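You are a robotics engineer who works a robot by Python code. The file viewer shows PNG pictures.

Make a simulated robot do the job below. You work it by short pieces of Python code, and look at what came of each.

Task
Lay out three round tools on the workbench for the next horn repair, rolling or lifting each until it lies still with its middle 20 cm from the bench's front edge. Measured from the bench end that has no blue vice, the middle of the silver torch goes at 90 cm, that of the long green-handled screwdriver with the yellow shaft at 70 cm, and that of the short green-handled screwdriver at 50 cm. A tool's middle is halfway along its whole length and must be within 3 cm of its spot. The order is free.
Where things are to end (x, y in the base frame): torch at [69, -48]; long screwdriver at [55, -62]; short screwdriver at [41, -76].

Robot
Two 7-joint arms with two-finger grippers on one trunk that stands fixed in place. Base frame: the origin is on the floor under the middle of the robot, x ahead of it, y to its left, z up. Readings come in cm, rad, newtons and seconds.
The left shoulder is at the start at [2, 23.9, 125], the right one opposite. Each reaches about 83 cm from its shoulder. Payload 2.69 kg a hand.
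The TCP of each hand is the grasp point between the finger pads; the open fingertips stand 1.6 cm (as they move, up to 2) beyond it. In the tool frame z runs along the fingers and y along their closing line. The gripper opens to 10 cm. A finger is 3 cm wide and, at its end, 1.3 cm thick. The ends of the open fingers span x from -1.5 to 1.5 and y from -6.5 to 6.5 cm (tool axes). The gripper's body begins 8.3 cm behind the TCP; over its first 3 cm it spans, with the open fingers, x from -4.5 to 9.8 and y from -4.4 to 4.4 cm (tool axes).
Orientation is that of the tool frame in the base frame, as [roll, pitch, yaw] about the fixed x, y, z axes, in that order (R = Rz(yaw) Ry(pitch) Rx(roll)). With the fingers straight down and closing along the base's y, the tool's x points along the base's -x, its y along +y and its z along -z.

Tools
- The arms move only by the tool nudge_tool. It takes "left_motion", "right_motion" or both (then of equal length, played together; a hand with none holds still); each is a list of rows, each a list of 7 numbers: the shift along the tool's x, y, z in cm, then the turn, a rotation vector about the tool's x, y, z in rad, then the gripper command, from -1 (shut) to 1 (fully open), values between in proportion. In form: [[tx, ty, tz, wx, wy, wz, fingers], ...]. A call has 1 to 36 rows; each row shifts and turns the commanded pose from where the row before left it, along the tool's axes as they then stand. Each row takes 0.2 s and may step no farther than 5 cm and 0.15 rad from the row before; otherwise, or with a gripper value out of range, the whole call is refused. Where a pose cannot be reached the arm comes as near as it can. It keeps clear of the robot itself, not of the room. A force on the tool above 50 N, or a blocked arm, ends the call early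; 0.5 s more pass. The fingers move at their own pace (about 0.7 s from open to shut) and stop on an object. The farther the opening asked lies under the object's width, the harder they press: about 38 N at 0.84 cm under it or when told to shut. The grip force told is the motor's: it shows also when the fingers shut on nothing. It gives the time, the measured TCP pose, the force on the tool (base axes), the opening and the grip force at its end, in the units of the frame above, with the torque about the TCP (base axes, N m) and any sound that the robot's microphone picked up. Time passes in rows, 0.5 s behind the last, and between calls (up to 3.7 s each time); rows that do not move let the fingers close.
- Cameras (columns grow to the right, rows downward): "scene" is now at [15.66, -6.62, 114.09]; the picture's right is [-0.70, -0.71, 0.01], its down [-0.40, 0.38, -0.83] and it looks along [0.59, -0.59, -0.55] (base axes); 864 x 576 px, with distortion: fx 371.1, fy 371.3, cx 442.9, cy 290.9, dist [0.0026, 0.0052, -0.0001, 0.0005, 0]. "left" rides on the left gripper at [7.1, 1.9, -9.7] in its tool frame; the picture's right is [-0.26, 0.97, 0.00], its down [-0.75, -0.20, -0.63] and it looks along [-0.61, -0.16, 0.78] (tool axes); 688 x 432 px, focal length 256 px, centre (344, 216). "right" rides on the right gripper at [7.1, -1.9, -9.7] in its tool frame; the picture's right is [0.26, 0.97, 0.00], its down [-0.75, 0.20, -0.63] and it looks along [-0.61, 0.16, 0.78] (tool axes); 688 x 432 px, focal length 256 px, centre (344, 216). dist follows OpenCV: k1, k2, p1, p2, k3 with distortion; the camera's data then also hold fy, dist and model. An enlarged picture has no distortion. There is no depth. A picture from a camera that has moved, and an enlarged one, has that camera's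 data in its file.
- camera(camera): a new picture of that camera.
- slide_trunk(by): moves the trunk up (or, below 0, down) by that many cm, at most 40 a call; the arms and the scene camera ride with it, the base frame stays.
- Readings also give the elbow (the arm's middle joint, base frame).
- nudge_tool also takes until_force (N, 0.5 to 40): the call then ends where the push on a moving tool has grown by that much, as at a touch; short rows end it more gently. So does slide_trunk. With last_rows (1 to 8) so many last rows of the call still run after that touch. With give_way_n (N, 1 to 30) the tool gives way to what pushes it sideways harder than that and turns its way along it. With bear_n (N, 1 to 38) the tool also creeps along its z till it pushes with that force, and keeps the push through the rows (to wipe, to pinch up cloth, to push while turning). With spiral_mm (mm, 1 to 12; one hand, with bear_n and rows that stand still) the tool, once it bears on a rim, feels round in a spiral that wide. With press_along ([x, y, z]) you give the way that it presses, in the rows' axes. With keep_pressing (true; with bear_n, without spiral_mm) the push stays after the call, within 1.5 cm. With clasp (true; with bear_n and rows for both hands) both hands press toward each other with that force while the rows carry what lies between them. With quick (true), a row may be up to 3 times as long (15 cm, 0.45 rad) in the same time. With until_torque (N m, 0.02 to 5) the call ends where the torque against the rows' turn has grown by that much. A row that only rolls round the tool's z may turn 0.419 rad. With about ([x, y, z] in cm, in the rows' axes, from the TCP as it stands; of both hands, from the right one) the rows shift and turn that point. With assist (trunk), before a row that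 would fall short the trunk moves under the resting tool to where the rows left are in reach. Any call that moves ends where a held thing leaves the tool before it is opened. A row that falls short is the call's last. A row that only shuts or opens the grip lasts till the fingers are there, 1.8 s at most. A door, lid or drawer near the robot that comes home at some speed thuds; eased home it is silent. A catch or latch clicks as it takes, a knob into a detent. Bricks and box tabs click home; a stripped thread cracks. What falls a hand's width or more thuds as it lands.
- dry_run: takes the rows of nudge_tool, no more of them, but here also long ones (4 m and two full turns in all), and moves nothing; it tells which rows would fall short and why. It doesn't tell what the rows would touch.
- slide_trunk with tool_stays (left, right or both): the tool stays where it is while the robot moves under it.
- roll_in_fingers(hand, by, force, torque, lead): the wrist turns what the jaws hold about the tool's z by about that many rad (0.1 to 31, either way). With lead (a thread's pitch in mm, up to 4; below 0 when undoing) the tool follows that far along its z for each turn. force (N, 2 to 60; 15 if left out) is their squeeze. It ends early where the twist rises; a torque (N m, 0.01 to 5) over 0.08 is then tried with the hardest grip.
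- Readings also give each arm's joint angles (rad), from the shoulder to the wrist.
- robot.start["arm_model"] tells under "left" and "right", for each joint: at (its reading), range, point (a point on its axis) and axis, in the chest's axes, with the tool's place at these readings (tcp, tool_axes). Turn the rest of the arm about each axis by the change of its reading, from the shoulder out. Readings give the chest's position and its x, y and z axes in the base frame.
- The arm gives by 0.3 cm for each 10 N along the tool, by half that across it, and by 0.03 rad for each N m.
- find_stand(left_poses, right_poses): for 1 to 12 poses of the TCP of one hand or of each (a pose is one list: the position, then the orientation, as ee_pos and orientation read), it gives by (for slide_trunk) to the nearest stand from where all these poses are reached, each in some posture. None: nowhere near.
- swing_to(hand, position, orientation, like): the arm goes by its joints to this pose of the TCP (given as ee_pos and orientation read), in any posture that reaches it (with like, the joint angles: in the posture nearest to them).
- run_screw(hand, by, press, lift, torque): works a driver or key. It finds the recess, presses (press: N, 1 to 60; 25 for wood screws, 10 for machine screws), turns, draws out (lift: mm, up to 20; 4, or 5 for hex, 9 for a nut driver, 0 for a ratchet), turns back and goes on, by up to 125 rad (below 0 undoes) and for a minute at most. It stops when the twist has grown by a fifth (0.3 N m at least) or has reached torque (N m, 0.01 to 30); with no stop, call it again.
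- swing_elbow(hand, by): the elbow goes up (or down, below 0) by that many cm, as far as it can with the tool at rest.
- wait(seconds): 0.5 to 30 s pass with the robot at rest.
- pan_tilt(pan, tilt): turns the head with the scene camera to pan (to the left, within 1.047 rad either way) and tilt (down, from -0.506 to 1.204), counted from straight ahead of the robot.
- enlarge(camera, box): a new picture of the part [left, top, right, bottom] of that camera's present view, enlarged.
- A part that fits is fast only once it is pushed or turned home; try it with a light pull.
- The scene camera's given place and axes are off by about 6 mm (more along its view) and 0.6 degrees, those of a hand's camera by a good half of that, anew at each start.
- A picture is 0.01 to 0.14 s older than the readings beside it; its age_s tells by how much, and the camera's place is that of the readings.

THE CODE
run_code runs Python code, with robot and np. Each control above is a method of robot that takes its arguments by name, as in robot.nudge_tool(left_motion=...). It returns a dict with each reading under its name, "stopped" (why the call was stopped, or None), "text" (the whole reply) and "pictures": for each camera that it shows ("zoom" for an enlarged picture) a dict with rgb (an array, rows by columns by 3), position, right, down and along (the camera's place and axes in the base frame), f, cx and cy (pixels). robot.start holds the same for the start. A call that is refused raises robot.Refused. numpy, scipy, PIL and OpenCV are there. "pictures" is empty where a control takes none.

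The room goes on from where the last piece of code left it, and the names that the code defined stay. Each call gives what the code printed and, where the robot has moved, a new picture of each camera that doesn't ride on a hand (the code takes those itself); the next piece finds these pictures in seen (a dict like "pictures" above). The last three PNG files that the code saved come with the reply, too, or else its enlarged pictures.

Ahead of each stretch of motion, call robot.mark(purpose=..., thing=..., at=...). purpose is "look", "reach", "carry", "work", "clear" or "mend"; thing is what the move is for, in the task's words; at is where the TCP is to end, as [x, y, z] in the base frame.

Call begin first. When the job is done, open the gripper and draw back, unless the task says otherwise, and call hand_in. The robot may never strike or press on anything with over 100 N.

Request:
begin()

```text
The code runs in /workdir/runs/start0.
t: 0.0
left_ee_pos: [42.61, -6.27, 114.22]
left_orientation: [3.139, 0.001, -3.139]
left_ft_force: [0.3, -0.7, 0.3]
left_wrist_torque: [0.02, 0.0, 0.01]
left_opening: 10.01
left_gripper_force: 0.1
left_joint angles: [2.018, 0.035, 1.347, 1.475, 2.023, 1.426, -1.784]
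left_elbow: [31.14, 22.18, 138.19]
right_ee_pos: [27.44, -38.02, 114.91]
right_orientation: [3.137, -0.017, -3.14]
right_ft_force: [-0.1, 0.2, 0.2]
right_wrist_torque: [-0.01, 0.01, -0.01]
right_opening: 10.01
right_gripper_force: 0.1
right_joint angles: [3.0, -0.049, -0.6, 2.347, 0.188, -0.716, -0.737]
right_elbow: [9.18, -24.23, 156.17]
trunk travel left (down, up): [-47.6, 21.4]
chest position: [2.12, 0.02, 124.92]
chest axes: [[0.9999, 0.0005, -0.0172], [-0.0005, 1.0, 0.0], [0.0172, 0.0, 0.9999]]
head pan, tilt: [-0.78, 0.572]
at 0 s; pictures: scene
```

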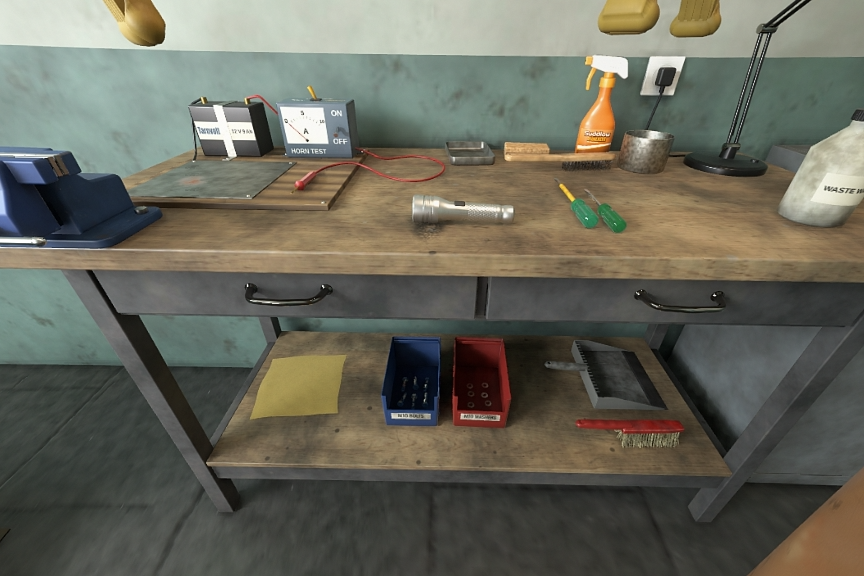

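```python
from PIL import Image
import json
s=robot.start
print({k:v for k,v in s.items() if k not in('pictures','text')})
p=s['pictures']['scene']
print({k:v for k,v in p.items() if k!='rgb'})
z=robot.enlarge(camera='scene',box=[390,140,660,290])
Image.fromarray(z['pictures']['zoom']['rgb']).save('z1.png')
print({k:v for k,v in z['pictures']['zoom'].items() if k!='rgb'})
L=robot.camera(camera='left');R=robot.camera(camera='right')
Image.fromarray(L['pictures']['left']['rgb']).save('l.png')
Image.fromarray(R['pictures']['right']['rgb']).save('r.png')
```

```text
{'stopped': None, 't': 0.0, 'left_ee_pos': [42.61, -6.27, 114.22], 'left_orientation': [3.139, 0.001, -3.139], 'left_ft_force': [0.3, -0.7, 0.3], 'left_wrist_torque': [0.02, 0.0, 0.01], 'left_opening': 10.01, 'left_gripper_force': 0.1, 'left_joint angles': [2.018, 0.035, 1.347, 1.475, 2.023, 1.426, -1.784], 'left_elbow': [31.14, 22.18, 138.19], 'right_ee_pos': [27.44, -38.02, 114.91], 'right_orientation': [3.137, -0.017, -3.14], 'right_ft_force': [-0.1, 0.2, 0.2], 'right_wrist_torque': [-0.01, 0.01, -0.01], 'right_opening': 10.01, 'right_gripper_force': 0.1, 'right_joint angles': [3.0, -0.049, -0.6, 2.347, 0.188, -0.716, -0.737], 'right_elbow': [9.18, -24.23, 156.17], 'trunk travel left (down, up)': [-47.6, 21.4], 'chest position': [2.12, 0.02, 124.92], 'chest axes': [[0.9999, 0.0005, -0.0172], [-0.0005, 1.0, 0.0], [0.0172, 0.0, 0.9999]], 'head pan, tilt': [-0.78, 0.572], 'arm_model': {'left': {'at': [2.01778, 0.03491, 1.34757, 1.47463, 2.02319, 1.42524, -1.7832], 'range': [[-1.15192, 2.96706], [-0.40143, 2.56563], [-2.56563, 2.56563], [0.03491, 2.51327], [-2.86234, 2.86234], [-2.00713, 2.00713], [-3.00197, 3.00197]], 'point': [[-0.16, 16.98, 0.04], [-0.16, 23.89, 0.04], [8.49, 24.22, 4.37], [29.04, 22.13, 13.93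], [33.68, 13.3, 13.97], [38.02, -6.26, 11.16], [38.21, -6.26, 5.66]], 'axis': [[0.0, -1.0, 0.0], [-0.4478, 0.0, 0.8942], [-0.8936, -0.0349, -0.4475], [0.4297, 0.2213, -0.8754], [-0.2147, 0.9667, 0.139], [0.9767, 0.2121, 0.0337], [-0.0342, -0.0011, 0.9994]], 'slides': [False, False, False, False, False, False, False], 'tcp': [38.72, -6.24, -9.33], 'tool_axes': [[-0.9994, -0.0012, -0.0342], [-0.0013, 1.0, 0.0011], [0.0342, 0.0011, -0.9994]]}, 'right': {'at': [3.0004, -0.04904, -0.60092, 2.34817, 0.18797, -0.71489, -0.73618], 'range': [[-1.15192, 2.96706], [-0.40143, 2.56563], [-2.56563, 2.56563], [0.03491, 2.51327], [-2.86234, 2.86234], [-2.00713, 2.00713], [-3.00197, 3.00197]], 'point': [[-0.16, -16.97, 0.04], [-0.16, -23.88, 0.04], [1.04, -23.4, 9.63], [6.26, -23.96, 31.78], [12.98, -29.19, 26.59], [23.08, -38.04, 11.45], [23.17, -38.02, 5.95]], 'axis': [[0.0, -1.0, 0.0], [0.9923, 0.0, -0.1236], [0.1235, 0.0491, 0.9911], [0.5561, 0.8238, -0.1101], [0.4992, -0.437, -0.7482], [-0.6705, -0.7418, -0.0141], [0.0173, 0.0034, -0.9998]], 'slides': [False, False, False, False, False, False, False], 'tcp': [23.43, -37.97, -9.05], 'tool_axes': [[-0.9998, -0.0011, -0.0173], [-0.0011, 1.0, 0.0034], [0.0173, 0.0034, -0.9998]]}}}
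{'position': array([ 15.66,  -6.62, 114.09]), 'right': array([-0.7032, -0.7109,  0.0121]), 'down': array([-0.3996,  0.3811, -0.8337]), 'along': array([ 0.588 , -0.5911, -0.5521]), 'f': 371.1, 'cx': 442.9, 'cy': 290.9, 'fy': 371.3, 'dist': array([ 0.0026,  0.0052, -0.0001,  0.0005,  0.    ]), 'model': 'radial', 'age_s': 0.024}
{'position': array([ 15.66,  -6.62, 114.09]), 'right': array([-0.7032, -0.7109,  0.0121]), 'down': array([-0.3996,  0.3811, -0.8337]), 'along': array([ 0.588 , -0.5911, -0.5521]), 'f': 1189.8, 'cx': 169.4, 'cy': 530.9, 'age_s': 0.024}
at 0 s; pictures: z1.png, l.png, r.png
```

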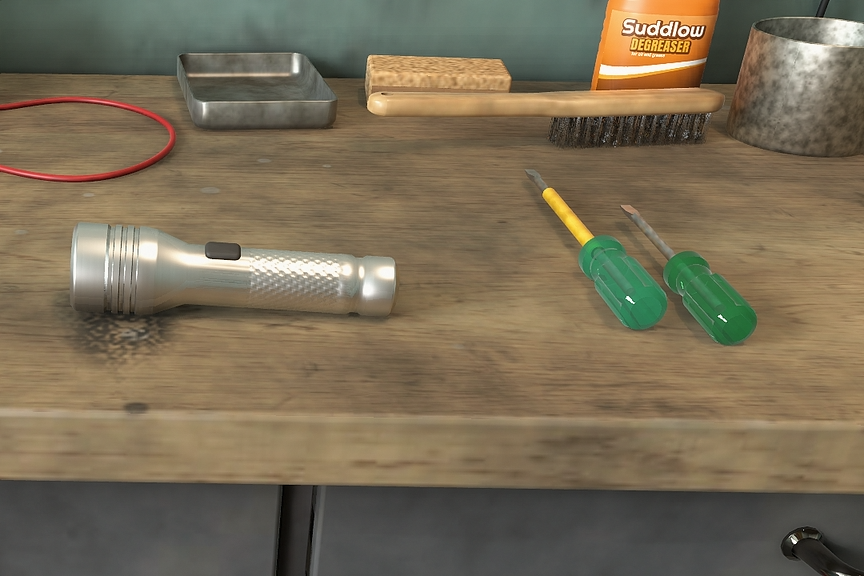

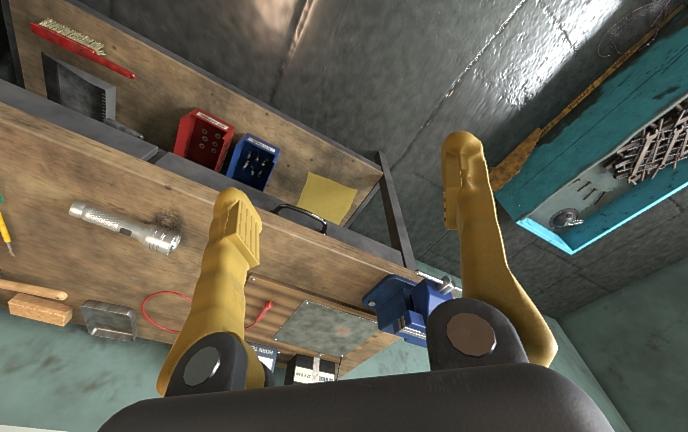

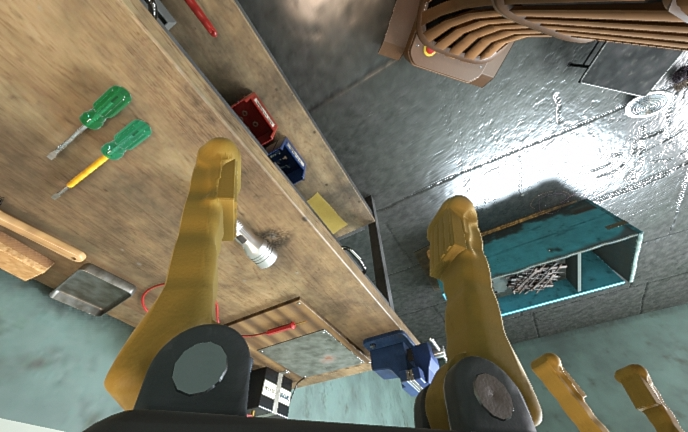

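```python
def Z(cam,box,name):
    z=robot.enlarge(camera=cam,box=box)['pictures']['zoom']
    Image.fromarray(z['rgb']).save(name); return z
zs=Z('scene',[540,170,648,242],'a.png')
zr=Z('right',[20,75,220,205],'b.png')
zl=Z('left',[50,175,200,270],'c.png')
for z in (zs,zr,zl): print(z['rgb'].shape,{k:v for k,v in z.items() if k!='rgb'})
```

```text
(576, 864, 3) {'position': array([ 15.66,  -6.62, 114.09]), 'right': array([-0.7032, -0.7109,  0.0121]), 'down': array([-0.3996,  0.3811, -0.8337]), 'along': array([ 0.588 , -0.5911, -0.5521]), 'f': 2971.7, 'cx': -775.7, 'cy': 966.7, 'age_s': 0.024}
(432, 688, 3) {'position': array([ 20.53, -39.88, 124.77]), 'right': array([-0.2602,  0.9656,  0.0087]), 'down': array([0.7618, 0.1997, 0.6163]), 'along': array([ 0.5933,  0.167 , -0.7875]), 'f': 849.8, 'cx': 1088.4, 'cy': 468.6, 'age_s': 0.042}
(432, 688, 3) {'position': array([ 35.52,  -4.3 , 123.81]), 'right': array([2.552e-01, 9.669e-01, 8.000e-04]), 'down': array([ 0.7522, -0.1991,  0.6281]), 'along': array([ 0.6074, -0.1597, -0.7781]), 'f': 1162.8, 'cx': 1339.9, 'cy': 186.4, 'age_s': 0.035}
at 0 s; pictures: a.png, b.png, c.png
```

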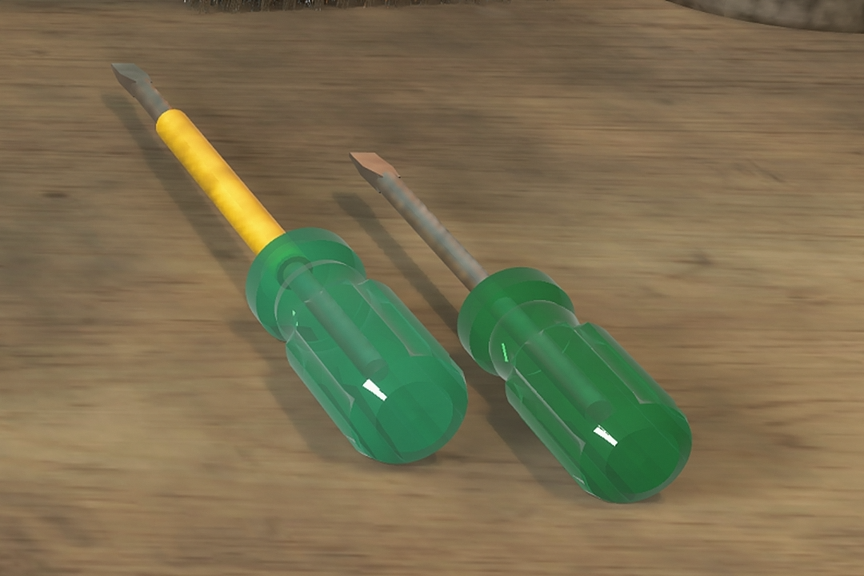

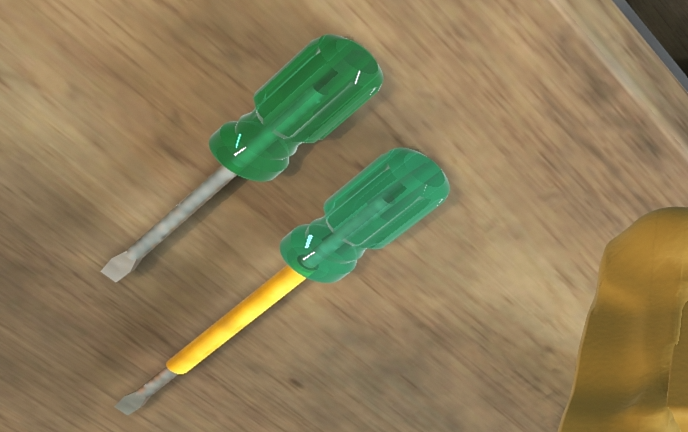

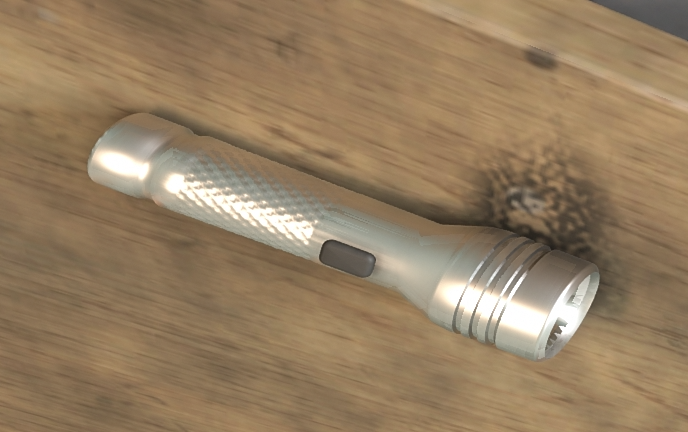

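```python
def ray(p,u,v):
    d=np.array(p['along'])+np.array(p['right'])*(u-p['cx'])/p['f']+np.array(p['down'])*(v-p['cy'])/p.get('fy',p['f'])
    return np.array(p['position'],float),d/np.linalg.norm(d)
def tri(*obs):
    A=np.zeros((3,3));b=np.zeros(3);rs=[]
    for p,u,v in obs:
        o,d=ray(p,u,v);M=np.eye(3)-np.outer(d,d);A+=M;b+=M@o;rs.append((o,M))
    x=np.linalg.solve(A,b)
    return x.round(2),[round(float(np.linalg.norm(M@(x-o))),2) for o,M in rs]
def onz(p,u,v,z):
    o,d=ray(p,u,v);return (o+d*(z-o[2])/d[2]).round(2)
def proj(p,X):
    d=np.array(X)-p['position'];return np.array([p['cx']+p['f']*d@p['right']/(d@p['along']),p['cy']+p['f']*d@p['down']/(d@p['along'])])
z1=z if False else robot.enlarge(camera='scene',box=[390,140,660,290])['pictures']['zoom']
print('long tip',tri((zs,119,65),(zr,121,410)))
print('long yellow end',tri((zs,168,117),(zr,175,367)))
print('short tip',tri((zs,360,153),(zr,107,277)))
print('long butt',tri((zs,420,420),(zr,429,168)))
print('short butt',tri((zs,645,455),(zr,360,54)))
print('switch',tri((z1,223,250),(zl,347,258)))
print('spot edge',tri((z1,136,407),(zl,541,58)))
print('stain',tri((z1,120,339),(zl,527,202)))
zt=Z('scene',[400,170,526,254],'a.png')
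zrt=Z('right',[200,180,350,274],'b.png')
```

```text
long tip (array([ 53.97, -77.61,  91.29]), [0.05, 0.05])
long yellow end (array([ 50.51, -74.11,  91.48]), [0.06, 0.06])
short tip (array([ 46.11, -75.16,  91.49]), [0.07, 0.07])
long butt (array([ 37.73, -61.45,  91.33]), [0.16, 0.16])
short butt (array([ 33.96, -63.04,  91.31]), [0.14, 0.14])
switch (array([ 53.8 , -47.46,  92.85]), [0.92, 0.92])
spot edge (array([ 49.65, -37.82,  89.42]), [0.76, 0.76])
stain (array([ 54.99, -42.08,  89.74]), [0.49, 0.49])
at 0 s; pictures: a.png, b.png
```

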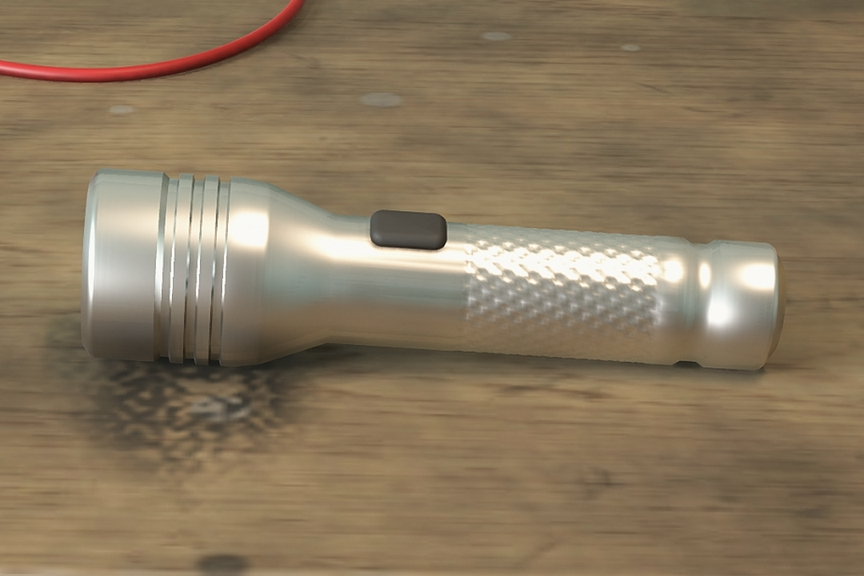

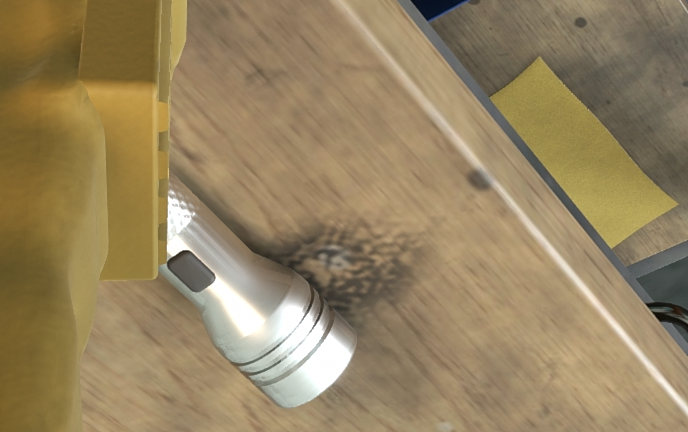

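```python
print('switch',tri((zt,408,228),(zrt,191,271)),tri((zl,347,258),(zrt,191,271)))
print('spot',tri((zt,222,564),(zrt,480,179)),tri((zl,541,58),(zrt,480,179)))
print('stain',tri((zt,212,409),(zrt,334,259)),tri((zl,527,202),(zrt,334,259)))
Rr=R['pictures']['right'];S=s['pictures']['scene']
for zb in (89.5,90,90.5):
    print(zb,[onz(zrt,*q,zb) for q in [(340,0),(480,170),(688,412)]])
    print(zb,[onz(z1,*q,zb) for q in [(0,411),(400,418),(860,424)]])
print('torch head',onz(zt,85,265,92.2),'tail',onz(zt,781,306,91.5))
print('torch head r',onz(zrt,326,379,92.2))
print('torch head l',onz(zl,571,311,92.2),'tail',onz(zl,100,145,91.5))
Z('scene',[600,100,864,300],'a.png')
Z('scene',[250,100,550,300],'b.png')
```

```text
switch (array([ 53.73, -48.52,  93.14]), [0.19, 0.19]) (array([ 55.22, -48.97,  90.99]), [0.35, 0.35])
spot (array([ 49.79, -38.88,  89.41]), [0.18, 0.18]) (array([ 50.71, -38.81,  87.59]), [0.29, 0.29])
stain (array([ 55.44, -43.92,  89.46]), [0.21, 0.21]) (array([ 56.53, -44.07,  87.6 ]), [0.34, 0.34])
89.5 [array([ 42.93, -44.91,  89.5 ]), array([ 49.06, -39.02,  89.5 ]), array([ 60.6 , -27.46,  89.5 ])]
89.5 [array([ 53.78, -34.27,  89.5 ]), array([ 41.24, -46.59,  89.5 ]), array([ 26.94, -60.91,  89.5 ])]
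90 [array([ 42.61, -44.84,  90.  ]), array([ 48.66, -39.03,  90.  ]), array([ 60.03, -27.64,  90.  ])]
90 [array([ 53.01, -33.71,  90.  ]), array([ 40.72, -45.78,  90.  ]), array([ 26.71, -59.8 ,  90.  ])]
90.5 [array([ 42.3 , -44.77,  90.5 ]), array([ 48.25, -39.04,  90.5 ]), array([ 59.46, -27.81,  90.5 ])]
90.5 [array([ 52.23, -33.15,  90.5 ]), array([ 40.2 , -44.97,  90.5 ]), array([ 26.48, -58.7 ,  90.5 ])]
torch head [ 59.28 -43.28  92.2 ] tail [ 47.62 -54.67  91.5 ]
torch head r [ 59.27 -43.34  92.2 ]
torch head l [ 58.59 -40.76  92.2 ] tail [ 47.96 -52.03  91.5 ]
at 0 s; pictures: a.png, b.png
```

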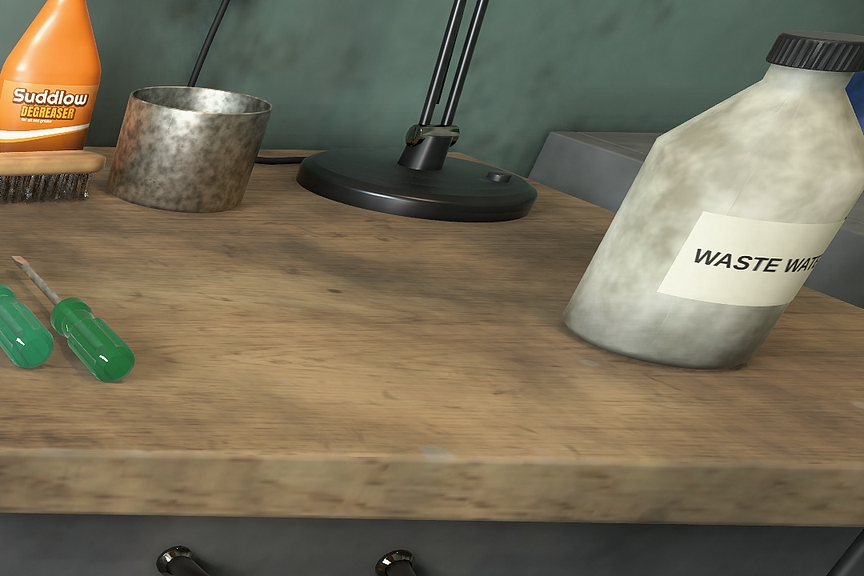

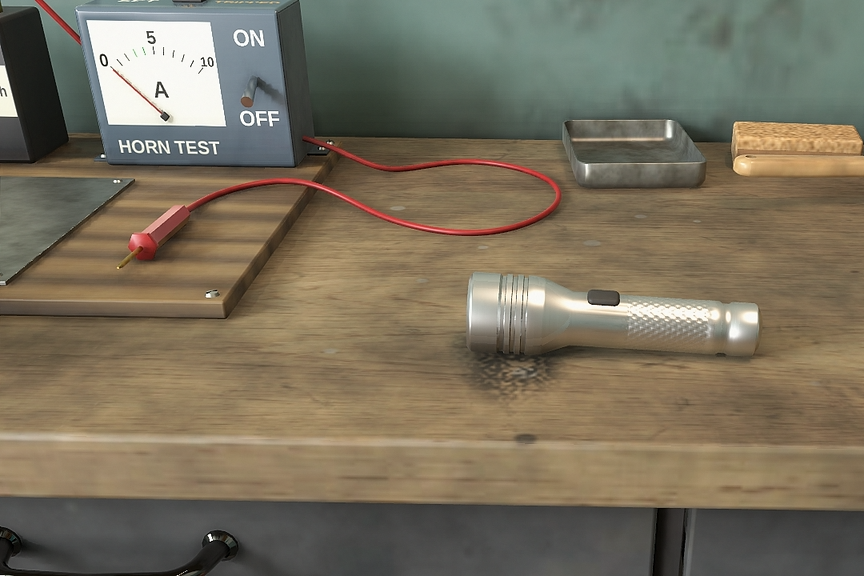

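```python
from scipy.spatial.transform import Rotation as Ro, Slerp
U=np.array([1,1,0])/2**.5; V=np.array([1,-1,0])/2**.5; K=np.array([0,0,1.])
uv=lambda p:np.array([np.dot(p,U),np.dot(p,V),p[2]]).round(2)
for n,q in dict(board_fr=(329,210),board_br=(366,152),cable_front=(412,181),cable_r=(445,168),cable_l=(380,174),brush=(585,170),bottle=(780,213),lamp=(725,170),tin=(643,173)).items():
    print(n,uv(onz(S,*q,89.7)))
def ori(head_deg,tilt_deg):
    # fingers lean toward heading; camera side (tool x) toward the robot
    h=np.radians(head_deg);t=np.radians(tilt_deg)
    d=np.array([np.cos(h),np.sin(h),0])
    z=d*np.sin(t)-K*np.cos(t); x=-d*np.cos(t)-K*np.sin(t)
    return Ro.from_matrix(np.c_[x,np.cross(z,x),z])
st=robot.start
def pose(r): return np.array(r['right_ee_pos'],float),Ro.from_euler('xyz',r['right_orientation'])
g=lambda w:float(np.clip(w/5-1,-1,1))
def rows_from(p,Rm,pts):
    rows=[]
    for q,Q,w in pts:
        rows.append([*Rm.inv().apply(q-p),*(Rm.inv()*Q).as_rotvec(),g(w)]);p,Rm=q,Q
    return [[float(a) for a in r] for r in rows]
tm=np.array([53.45,-49.0,92.4]); tt=np.array([69,-48,92.4])
for tilt,hd in ((35,-45),(35,-25),(30,-25)):
    d=np.array([np.cos(np.radians(hd)),np.sin(np.radians(hd)),0])
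    G=tm-2.5*U; P=tt-2.5*d
    pts=[(G+8*K,ori(45,tilt),7),(G,ori(45,tilt),7),(G+6*K,ori(45,tilt),0),(P+6*K,ori(hd,tilt),0),(P,ori(hd,tilt),0),(P+7*K-3*d,ori(hd,tilt),6),
         (np.array([46.5,-70.1,99]),ori(-45,22),3),(np.array([46.5,-70.1,92.2]),ori(-45,22),3),(np.array([55.7,-62.7,92.2]),ori(-45,22),3),(np.array([37.8,-66.9,92.2]),ori(-45,22),3),(np.array([38.7,-73.7,92.2]),ori(-45,22),3)]
    r=robot.dry_run(right_motion=rows_from(*pose(st),pts))
    print(tilt,hd,r['text'])
```

```text
board_fr [26.44 77.83 89.7 ]
board_br [ 27.49 120.17  89.7 ]
cable_front [13.15 95.11 89.7 ]
cable_r [  6.08 105.56  89.7 ]
cable_l [20.73 99.94 89.7 ]
brush [-27.27 105.5   89.7 ]
bottle [-54.07  79.33  89.7 ]
lamp [-61.72 107.19  89.7 ]
tin [-40.26 103.63  89.7 ]
35 -45 every row is in reach
35 -25 every row is in reach
30 -25 every row is in reach
at 0 s; pictures: scene
```

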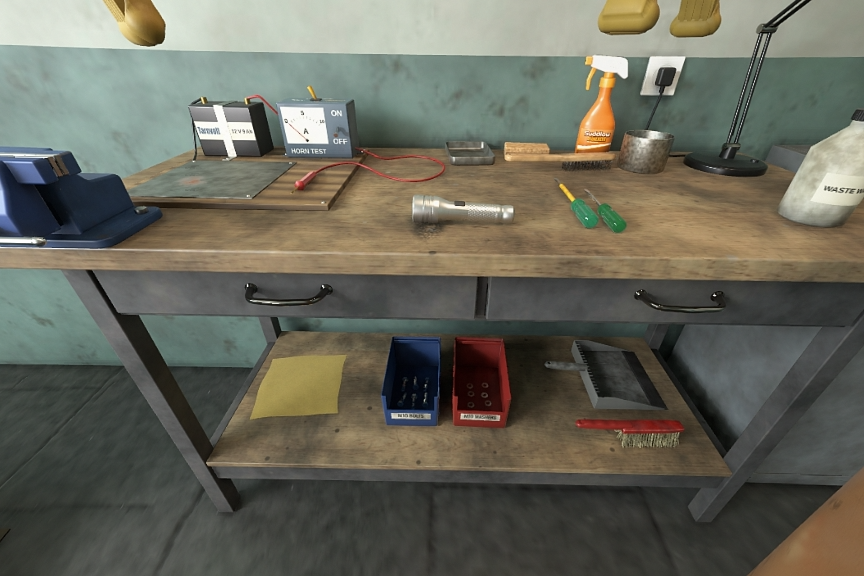

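```python
for tilt,hd in ((32,-45),(30,-45),(27,-45),(27,-25),(24,-25)):
    d=np.array([np.cos(np.radians(hd)),np.sin(np.radians(hd)),0])
    G=tm-2.5*U; P=tt-2.5*d
    pts=[(G+8*K,ori(45,tilt),7),(G,ori(45,tilt),7),(G+6*K,ori(45,tilt),0),(P+6*K,ori(hd,tilt),0),(P,ori(hd,tilt),0)]
    r=robot.dry_run(right_motion=rows_from(*pose(st),pts))
    print(tilt,hd,r['text'])
from math import comb
def curve(ctrl,R0,R1,w0,w1,n=None,vmax=3.6,wmax=0.12,rot=(0,1),grip=(0,1)):
    ctrl=np.array(ctrl,float);m=len(ctrl)-1
    t=np.linspace(0,1,400)
    B=sum(np.outer(comb(m,i)*t**i*(1-t)**(m-i),ctrl[i]) for i in range(m+1))
    Ls=np.r_[0,np.cumsum(np.linalg.norm(np.diff(B,axis=0),axis=1))]
    rv=(R0.inv()*R1).as_rotvec()
    for N in ([n] if n else range(2,37)):
        pts=[]
        for k in range(1,N+1):
            a=k/N; a=0.5-0.5*np.cos(np.pi*a)
            q=np.array([np.interp(a*Ls[-1],Ls,B[:,j]) for j in range(3)])
            b=np.clip((a-rot[0])/(rot[1]-rot[0]),0,1); c=np.clip((a-grip[0])/(grip[1]-grip[0]),0,1)
            pts.append((q,R0*Ro.from_rotvec(rv*b),w0+(w1-w0)*c))
        rw=np.array(rows_from(ctrl[0],R0,pts))
        if np.linalg.norm(rw[:,:3],axis=1).max()<=vmax and np.linalg.norm(rw[:,3:6],axis=1).max()<=wmax: break
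    return pts
def show(r):
    print({k:r[k] for k in r if k.startswith('right') or k in('t','stopped','chest position')})
    for l in r['text'].split('\n'):
        if not l.startswith(('left','right','chest','head','trunk','t:')): print('  >',l)
def go(pts,**kw):
    global st
    st=robot.nudge_tool(right_motion=rows_from(*pose(st),pts),**kw);show(st);return st
print(st.keys())
```

```text
32 -45 every row is in reach
30 -45 every row is in reach
27 -45 every row is in reach
27 -25 every row is in reach
24 -25 every row is in reach
dict_keys(['stopped', 'text', 't', 'left_ee_pos', 'left_orientation', 'left_ft_force', 'left_wrist_torque', 'left_opening', 'left_gripper_force', 'left_joint angles', 'left_elbow', 'right_ee_pos', 'right_orientation', 'right_ft_force', 'right_wrist_torque', 'right_opening', 'right_gripper_force', 'right_joint angles', 'right_elbow', 'trunk travel left (down, up)', 'chest position', 'chest axes', 'head pan, tilt', 'pictures', 'arm_model'])
at 0 s; pictures: scene
```

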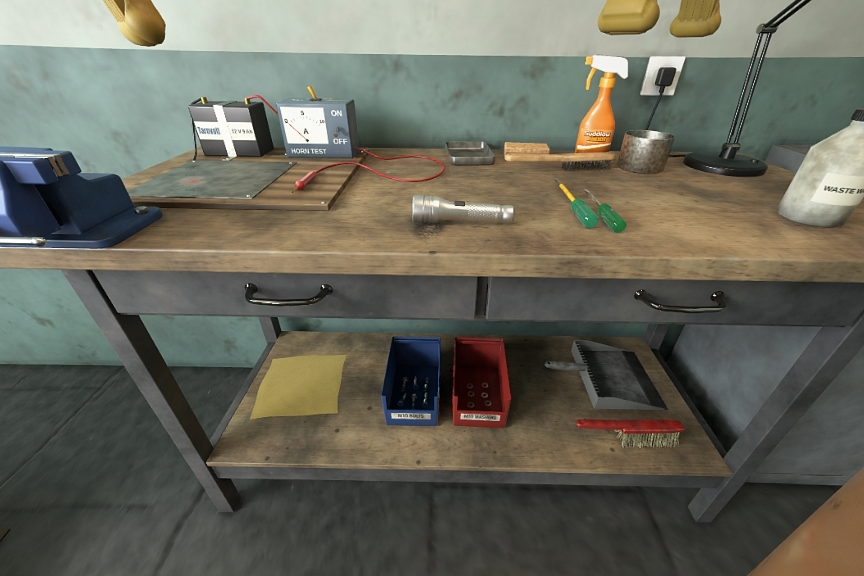

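```python
Rg=ori(44.3,32); G=tm-2.3*U
pre=G-8*Rg.apply([0,0,1])
p0,R0=pose(st)
pts=curve([p0,pre-9*Rg.apply([0,0,1])+2*K,pre],R0,Rg,10,7,rot=(0,0.95))
print(len(pts),robot.dry_run(right_motion=rows_from(p0,R0,pts))['text'])
robot.mark(purpose='reach',thing='silver torch',at=G.tolist())
go(pts)
h1=robot.camera(camera='right')['pictures']['right']
Image.fromarray(h1['rgb']).resize((1376,864),Image.LANCZOS).save('a.png')
```

```text
15 every row is in reach
{'stopped': None, 't': 4.3, 'right_ee_pos': [48.67, -53.56, 99.35], 'right_orientation': [3.137, 0.562, -2.368], 'right_ft_force': [-0.4, -0.1, 0.0], 'right_wrist_torque': [0.0, 0.03, 0.01], 'right_opening': 7.12, 'right_gripper_force': 0.0, 'right_joint angles': [2.327, 1.026, -0.024, 1.299, -0.045, -0.763, -1.621], 'right_elbow': [16.18, -51.44, 134.26], "right joints allow a turn about the tool's z of": [5.236, -1.745], 'chest position': [2.13, 0.01, 124.92]}
at 4 s; pictures: scene, a.png
```

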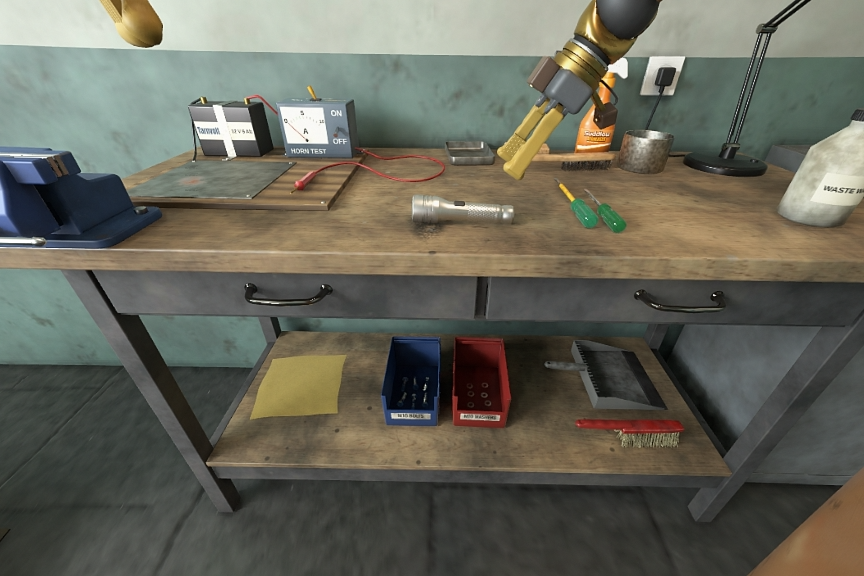

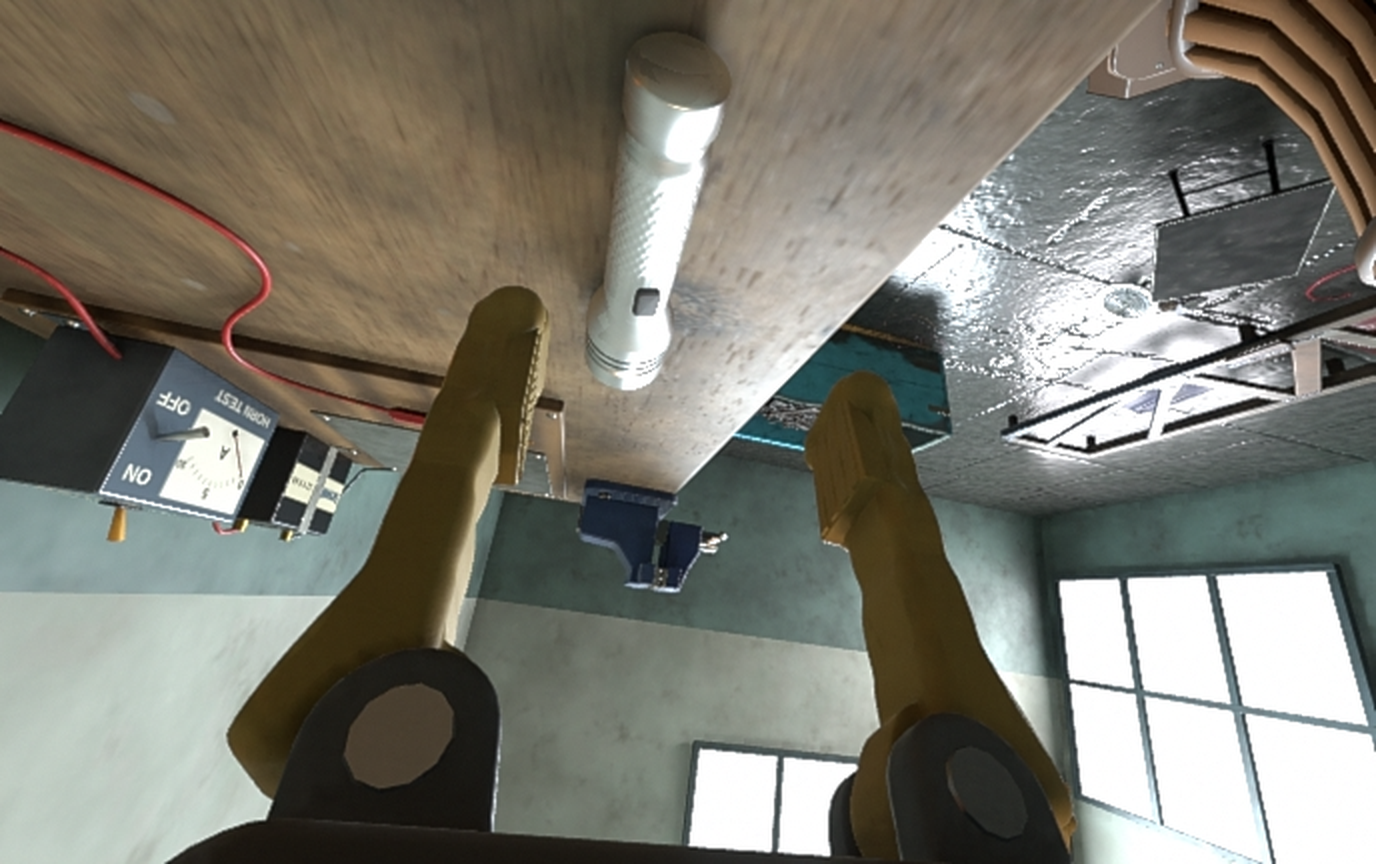

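```python
H=lambda u,v:((u-0.5)/2,(v-0.5)/2)
for n,o in dict(switch=[(zt,408,228),(zrt,191,271),(h1,*H(647,302))],switch2=[(zrt,191,271),(h1,*H(647,302))],tail=[(zt,783,306),(h1,*H(678,70))],
   blot=[(zt,381,100),(h1,*H(152,106))],stain=[(zrt,334,259),(h1,*H(697,301))]).items():
    x,e=tri(*o);print(n,x,uv(x),e)
print(uv(onz(h1,*H(678,70),91.2)),uv(onz(h1,*H(625,389),94.2)))
print('tcp',uv(pose(st)[0]))
sc=robot.camera(camera='scene')['pictures']['scene']
p,Rm=pose(st)
zf=Z('scene',[470,110,590,190],'a.png')
for sy in(-1,1):
    X=p+Rm.apply([0,sy*(3.56+0.6),1.9]);print(proj(zf,X),proj(h1,X)*2)
zh=Z('right',[230,0,430,210],'b.png')
print({k:v for k,v in zh.items() if k!='rgb'})
```

```text
switch [ 54.63 -49.23  92.33] [ 3.82 73.44 92.33] [0.51, 0.46, 0.36]
switch2 [ 55.09 -48.97  91.61] [ 4.33 73.58 91.61] [0.02, 0.02]
tail [ 48.69 -56.2   90.85] [-5.31 74.17 90.85] [0.12, 0.12]
blot [ 68.31 -63.11  89.32] [ 3.68 92.93 89.32] [0.44, 0.44]
stain [ 56.21 -44.11  88.24] [ 8.56 70.94 88.24] [0.1, 0.1]
[-5.43 74.22 91.2 ] [ 8.02 73.74 94.2 ]
tcp [-3.46 72.29 99.35]
[207.86499049 415.61140745] [532.82321978 334.27283613]
[254.99537796 530.47369278] [835.03526694 403.62245477]
{'position': array([ 42.12, -62.77, 103.81]), 'right': array([-0.833 ,  0.5366, -0.1352]), 'down': array([0.0748, 0.3513, 0.9333]), 'along': array([ 0.5483,  0.7672, -0.3327]), 'f': 526.0, 'cx': 372.8, 'cy': 444.3, 'age_s': 0.027}
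at 4 s; pictures: a.png, b.png
```

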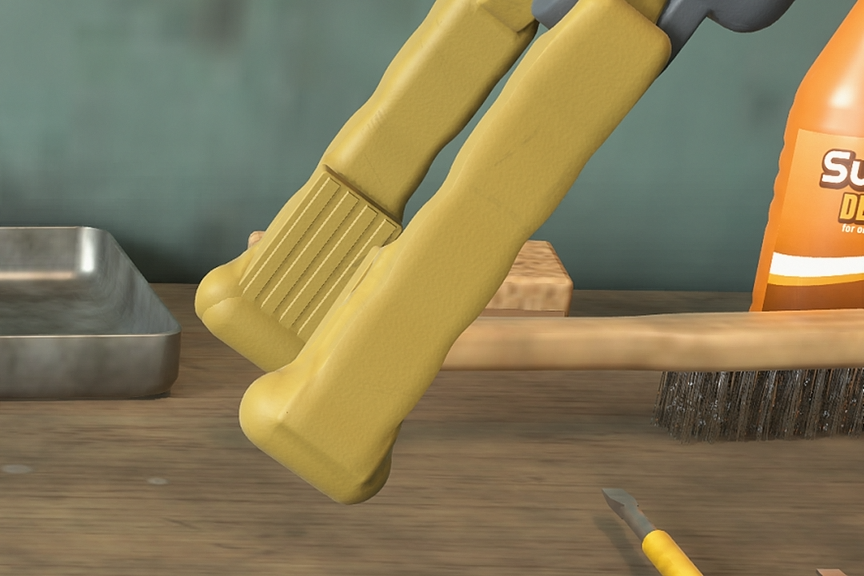

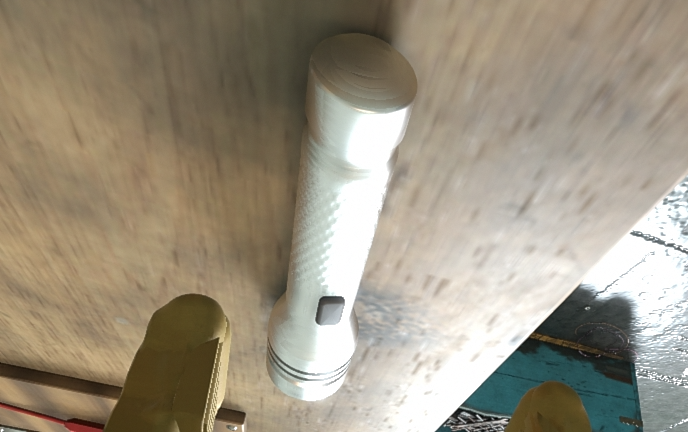

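```python
import cv2
def ortho(p,z,u0=35,u1=-35,v0=110,v1=58,res=12):
    us=np.arange(u0,u1,-1/res);vs=np.arange(v0,v1,-1/res)
    uu,vv=np.meshgrid(us,vs)
    X=uu[...,None]*U+vv[...,None]*V+z*K-p['position']
    d=X@p['along'];d=np.where(d>1,d,np.nan)
    mx=p['cx']+p['f']*(X@p['right'])/d;my=p['cy']+p['f']*(X@p['down'])/d
    return cv2.remap(p['rgb'],np.nan_to_num(mx,nan=-9).astype('f4'),np.nan_to_num(my,nan=-9).astype('f4'),cv2.INTER_CUBIC)
Ll=L['pictures']['left']
ims=[ortho(p,88) for p in (S,Rr,Ll,h1)]
Image.fromarray(np.vstack([np.hstack(ims[:2]),np.hstack(ims[2:])])).save('a.png')
zh2=Z('right',[0,30,300,280],'b.png')
zs2=Z('scene',[270,80,480,220],'c.png')
```

```text
at 4 s; pictures: a.png, b.png, c.png
```

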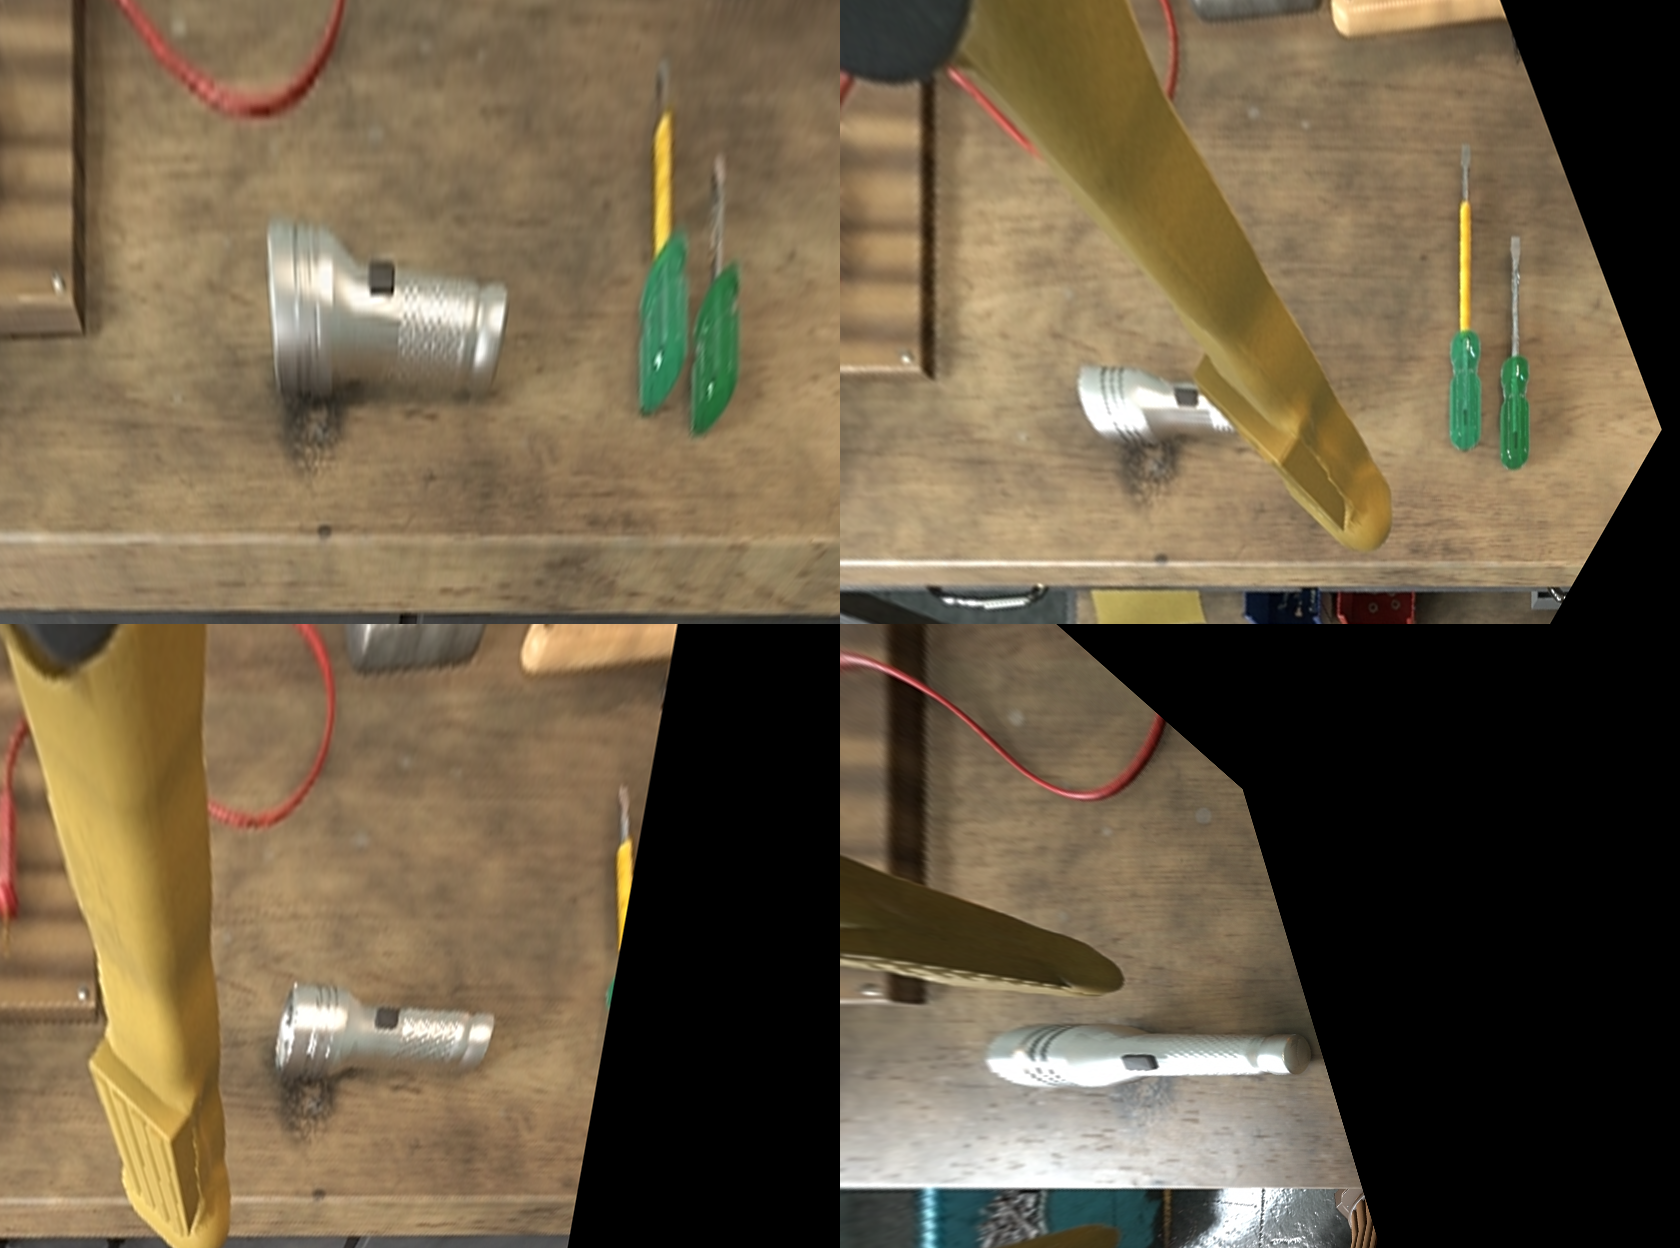

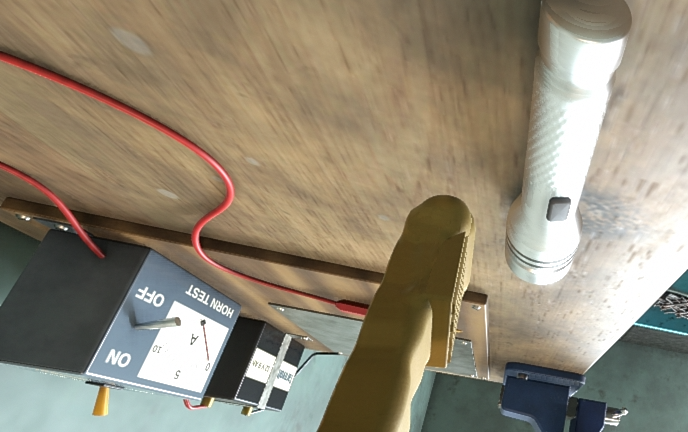

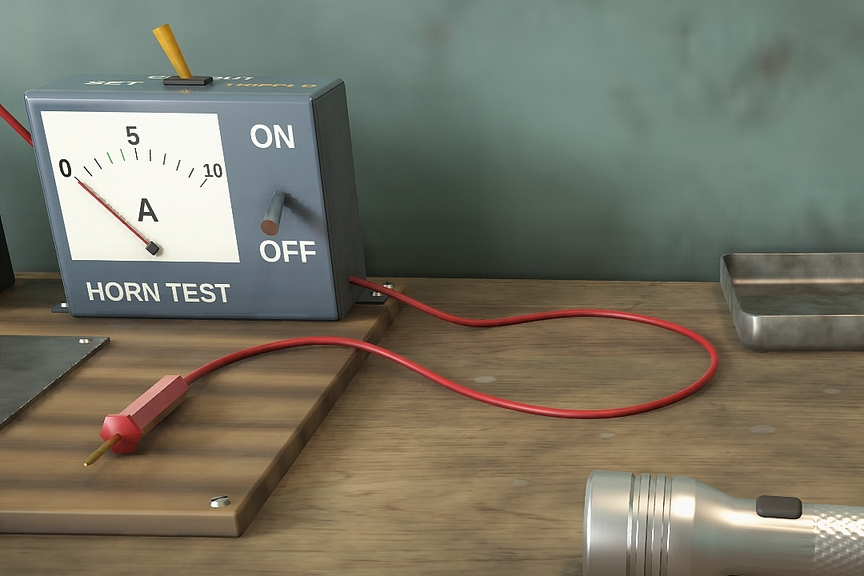

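```python
from scipy.optimize import least_squares
def O(p,x,y): # ortho pixel at z=88 -> picture pixel
    return (p,*proj(p,(35-x/12)*U+(110-y/12)*V+88*K))
def corr(p,c):
    Rc=np.c_[p['right'],p['down'],p['along']];q=dict(p)
    q['position']=p['position']+Rc@c[:3];R2=Rc@Ro.from_rotvec(c[3:]).as_matrix()
    q['right'],q['down'],q['along']=R2.T;return q
obs={
'spot':(1,[('s',zt,222,564),('r',zrt,480,179),('l',zl,541,58)]),
'stain':(1,[('s',zt,212,409),('r',zrt,334,259),('l',zl,527,202),('r',h1,*H(697,301))]),
'blot':(1,[('s',zs2,762,429),('r',zh2,131,41),('l',*O(Ll,360,841-624))]),
'blot2':(1,[('s',zs2,484,379),('r',zh2,168,194)]),
'blot3':(1,[('s',zs2,606,435),('r',zh2,252,161)]),
'blot4':(1,[('s',zt,496,36),('r',*O(Rr,1253-840,113)),('l',*O(Ll,405,762-624))]),
'blot5':(1,[('s',zt,630,47),('r',*O(Rr,1305-840,125)),('l',*O(Ll,457,774-624))]),
'screw':(0,[('s',zs2,219,501),('r',*O(Rr,907-840,359)),('l',*O(Ll,83,995-624)),('r',zh2,478,308)]),
'switch':(0,[('s',zt,408,228),('r',zrt,191,271),('l',zl,347,258),('r',zh,330,311)]),
'lever':(0,[('s',zs2,161,27),('r',zh2,100,415)]),
'hub':(0,[('s',zs2,152,248),('r',zh2,203,323)]),
'ltip':(0,[('s',zs,119,65),('r',zr,121,410),('l',*O(Ll,624,786-624))]),
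'lyel':(0,[('s',zs,168,117),('r',zr,175,367)]),
'stip':(0,[('s',zs,360,153),('r',zr,107,277)]),
'lbutt':(0,[('s',zs,420,420),('r',zr,429,168)]),
'sbutt':(0,[('s',zs,645,455),('r',zr,360,54)]),
'tail':(0,[('s',zt,776,306),('r',zh,363,72)]),
}
names=list(obs)
x0=np.r_[np.zeros(18),88,np.concatenate([tri(*[o[1:] for o in obs[n][1]])[0] for n in names])]
def res(x):
    C=dict(s=x[:6],r=x[6:12],l=x[12:18]);r=[]
    r+=list(C['s']/[.5,.5,.8,.008,.008,.008])+list(C['r']/[.25,.25,.35,.005,.005,.005])+list(C['l']/[.3,.3,.4,.007,.007,.007])
    for i,n in enumerate(names):
        X=x[19+3*i:22+3*i]
        if obs[n][0]: r.append((X[2]-x[18])/0.03)
        for c,p,u,v in obs[n][1]:
            r+=list((proj(corr(p,C[c]),X)-[u,v])/p['f']/0.002)
    return np.array(r)
sol=least_squares(res,x0,loss='soft_l1');x=sol.x
Cs,Cr,Cl=x[:6],x[6:12],x[12:18]
np.set_printoptions(suppress=True,precision=3)
cov=np.linalg.inv(sol.jac.T@sol.jac)
print(Cs,Cr,Cl,'bench',x[18],cov[18,18]**.5,'cost',sol.cost)
PT={n:x[19+3*i:22+3*i] for i,n in enumerate(names)}
for n in names: print(n,PT[n],uv(PT[n]))
zb=x[18]
print('head',uv(onz(corr(zt,Cs),85,265,zb+2.3)),uv(onz(corr(zl,Cl),571,311,zb+2.3)),uv(onz(corr(zh,Cr),308,400,zb+4.6)))
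for q in [(300,200),(385,205),(288,280),(362,285)]: print(uv(onz(corr(zh,Cr),*q,zb+1.9)))
```

```text
[-0.269  0.486  0.928 -0.006 -0.003  0.   ] [ 0.073 -0.056 -0.057 -0.002 -0.001  0.003] [-0.142  0.15  -0.303 -0.013 -0.004  0.005] bench 88.21652161976995 0.2480783332932873 cost 12.500979786708996
spot [ 50.569 -38.888  88.217] [ 8.26 63.26 88.22]
stain [ 56.2   -44.077  88.214] [ 8.57 70.91 88.21]
blot [ 69.249 -63.145  88.212] [ 4.32 93.62 88.21]
blot2 [ 85.755 -57.938  88.22 ] [ 19.67 101.61  88.22]
blot3 [ 73.982 -56.652  88.217] [12.25 92.37 88.22]
blot4 [ 71.205 -70.605  88.216] [  0.42 100.27  88.22]
blot5 [ 67.363 -72.916  88.219] [-3.93 99.19 88.22]
screw [ 75.298 -36.018  89.598] [27.78 78.71 89.6 ]
switch [ 54.98  -48.99   91.669] [ 4.24 73.52 91.67]
lever [105.845 -52.599 104.399] [ 37.65 112.04 104.4 ]
hub [103.854 -48.757  93.65 ] [ 38.96 107.91  93.65]
ltip [ 55.943 -80.064  89.077] [-17.06  96.17  89.08]
lyel [ 52.265 -76.321  89.29 ] [-17.01  90.92  89.29]
stip [ 47.696 -77.433  89.302] [-21.03  88.48  89.3 ]
lbutt [ 38.67  -62.517  89.564] [-16.86  71.55  89.56]
sbutt [ 34.73  -64.198  89.508] [-20.84  69.95  89.51]
tail [ 49.221 -55.582  89.798] [-4.5  74.11 89.8 ]
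head [11.82 73.94 90.52] [11.67 73.85 90.52] [11.25 73.59 92.82]
[ 0.31 75.38 90.12]
[-0.49 72.51 90.12]
[ 5.08 75.52 90.12]
[ 4.17 72.41 90.12]
at 4 s; pictures: none, as the robot has not moved
```

```python
B=lambda u,v,z:u*U+v*V+z*K
Rg=ori(45.6,32);G=B(1.5,74.02,90.75)
p0,R0=pose(st)
robot.mark(purpose='reach',thing='silver torch',at=G.tolist())
go(curve([p0,G-5.5*Rg.apply([0,0,1]),G],R0,Rg,7,5.5,n=9,rot=(0,.6),grip=(.4,1)))
h2=robot.camera(camera='right')['pictures']['right']
Image.fromarray(h2['rgb']).save('a.png')
Z('scene',[400,130,610,270],'b.png');
```

```text
{'stopped': None, 't': 6.7, 'right_ee_pos': [53.54, -51.27, 90.67], 'right_orientation': [-3.14, 0.556, -2.344], 'right_ft_force': [-0.7, 0.4, 0.4], 'right_wrist_torque': [0.01, -0.01, 0.01], 'right_opening': 5.5, 'right_gripper_force': 0.1, 'right_joint angles': [1.81, 0.922, 0.307, 1.023, 0.113, -0.749, -1.733], 'right_elbow': [22.35, -49.15, 127.05], "right joints allow a turn about the tool's z of": [5.061, -1.571], 'chest position': [2.13, 0.01, 124.92]}
at 7 s; pictures: scene, a.png, b.png
```

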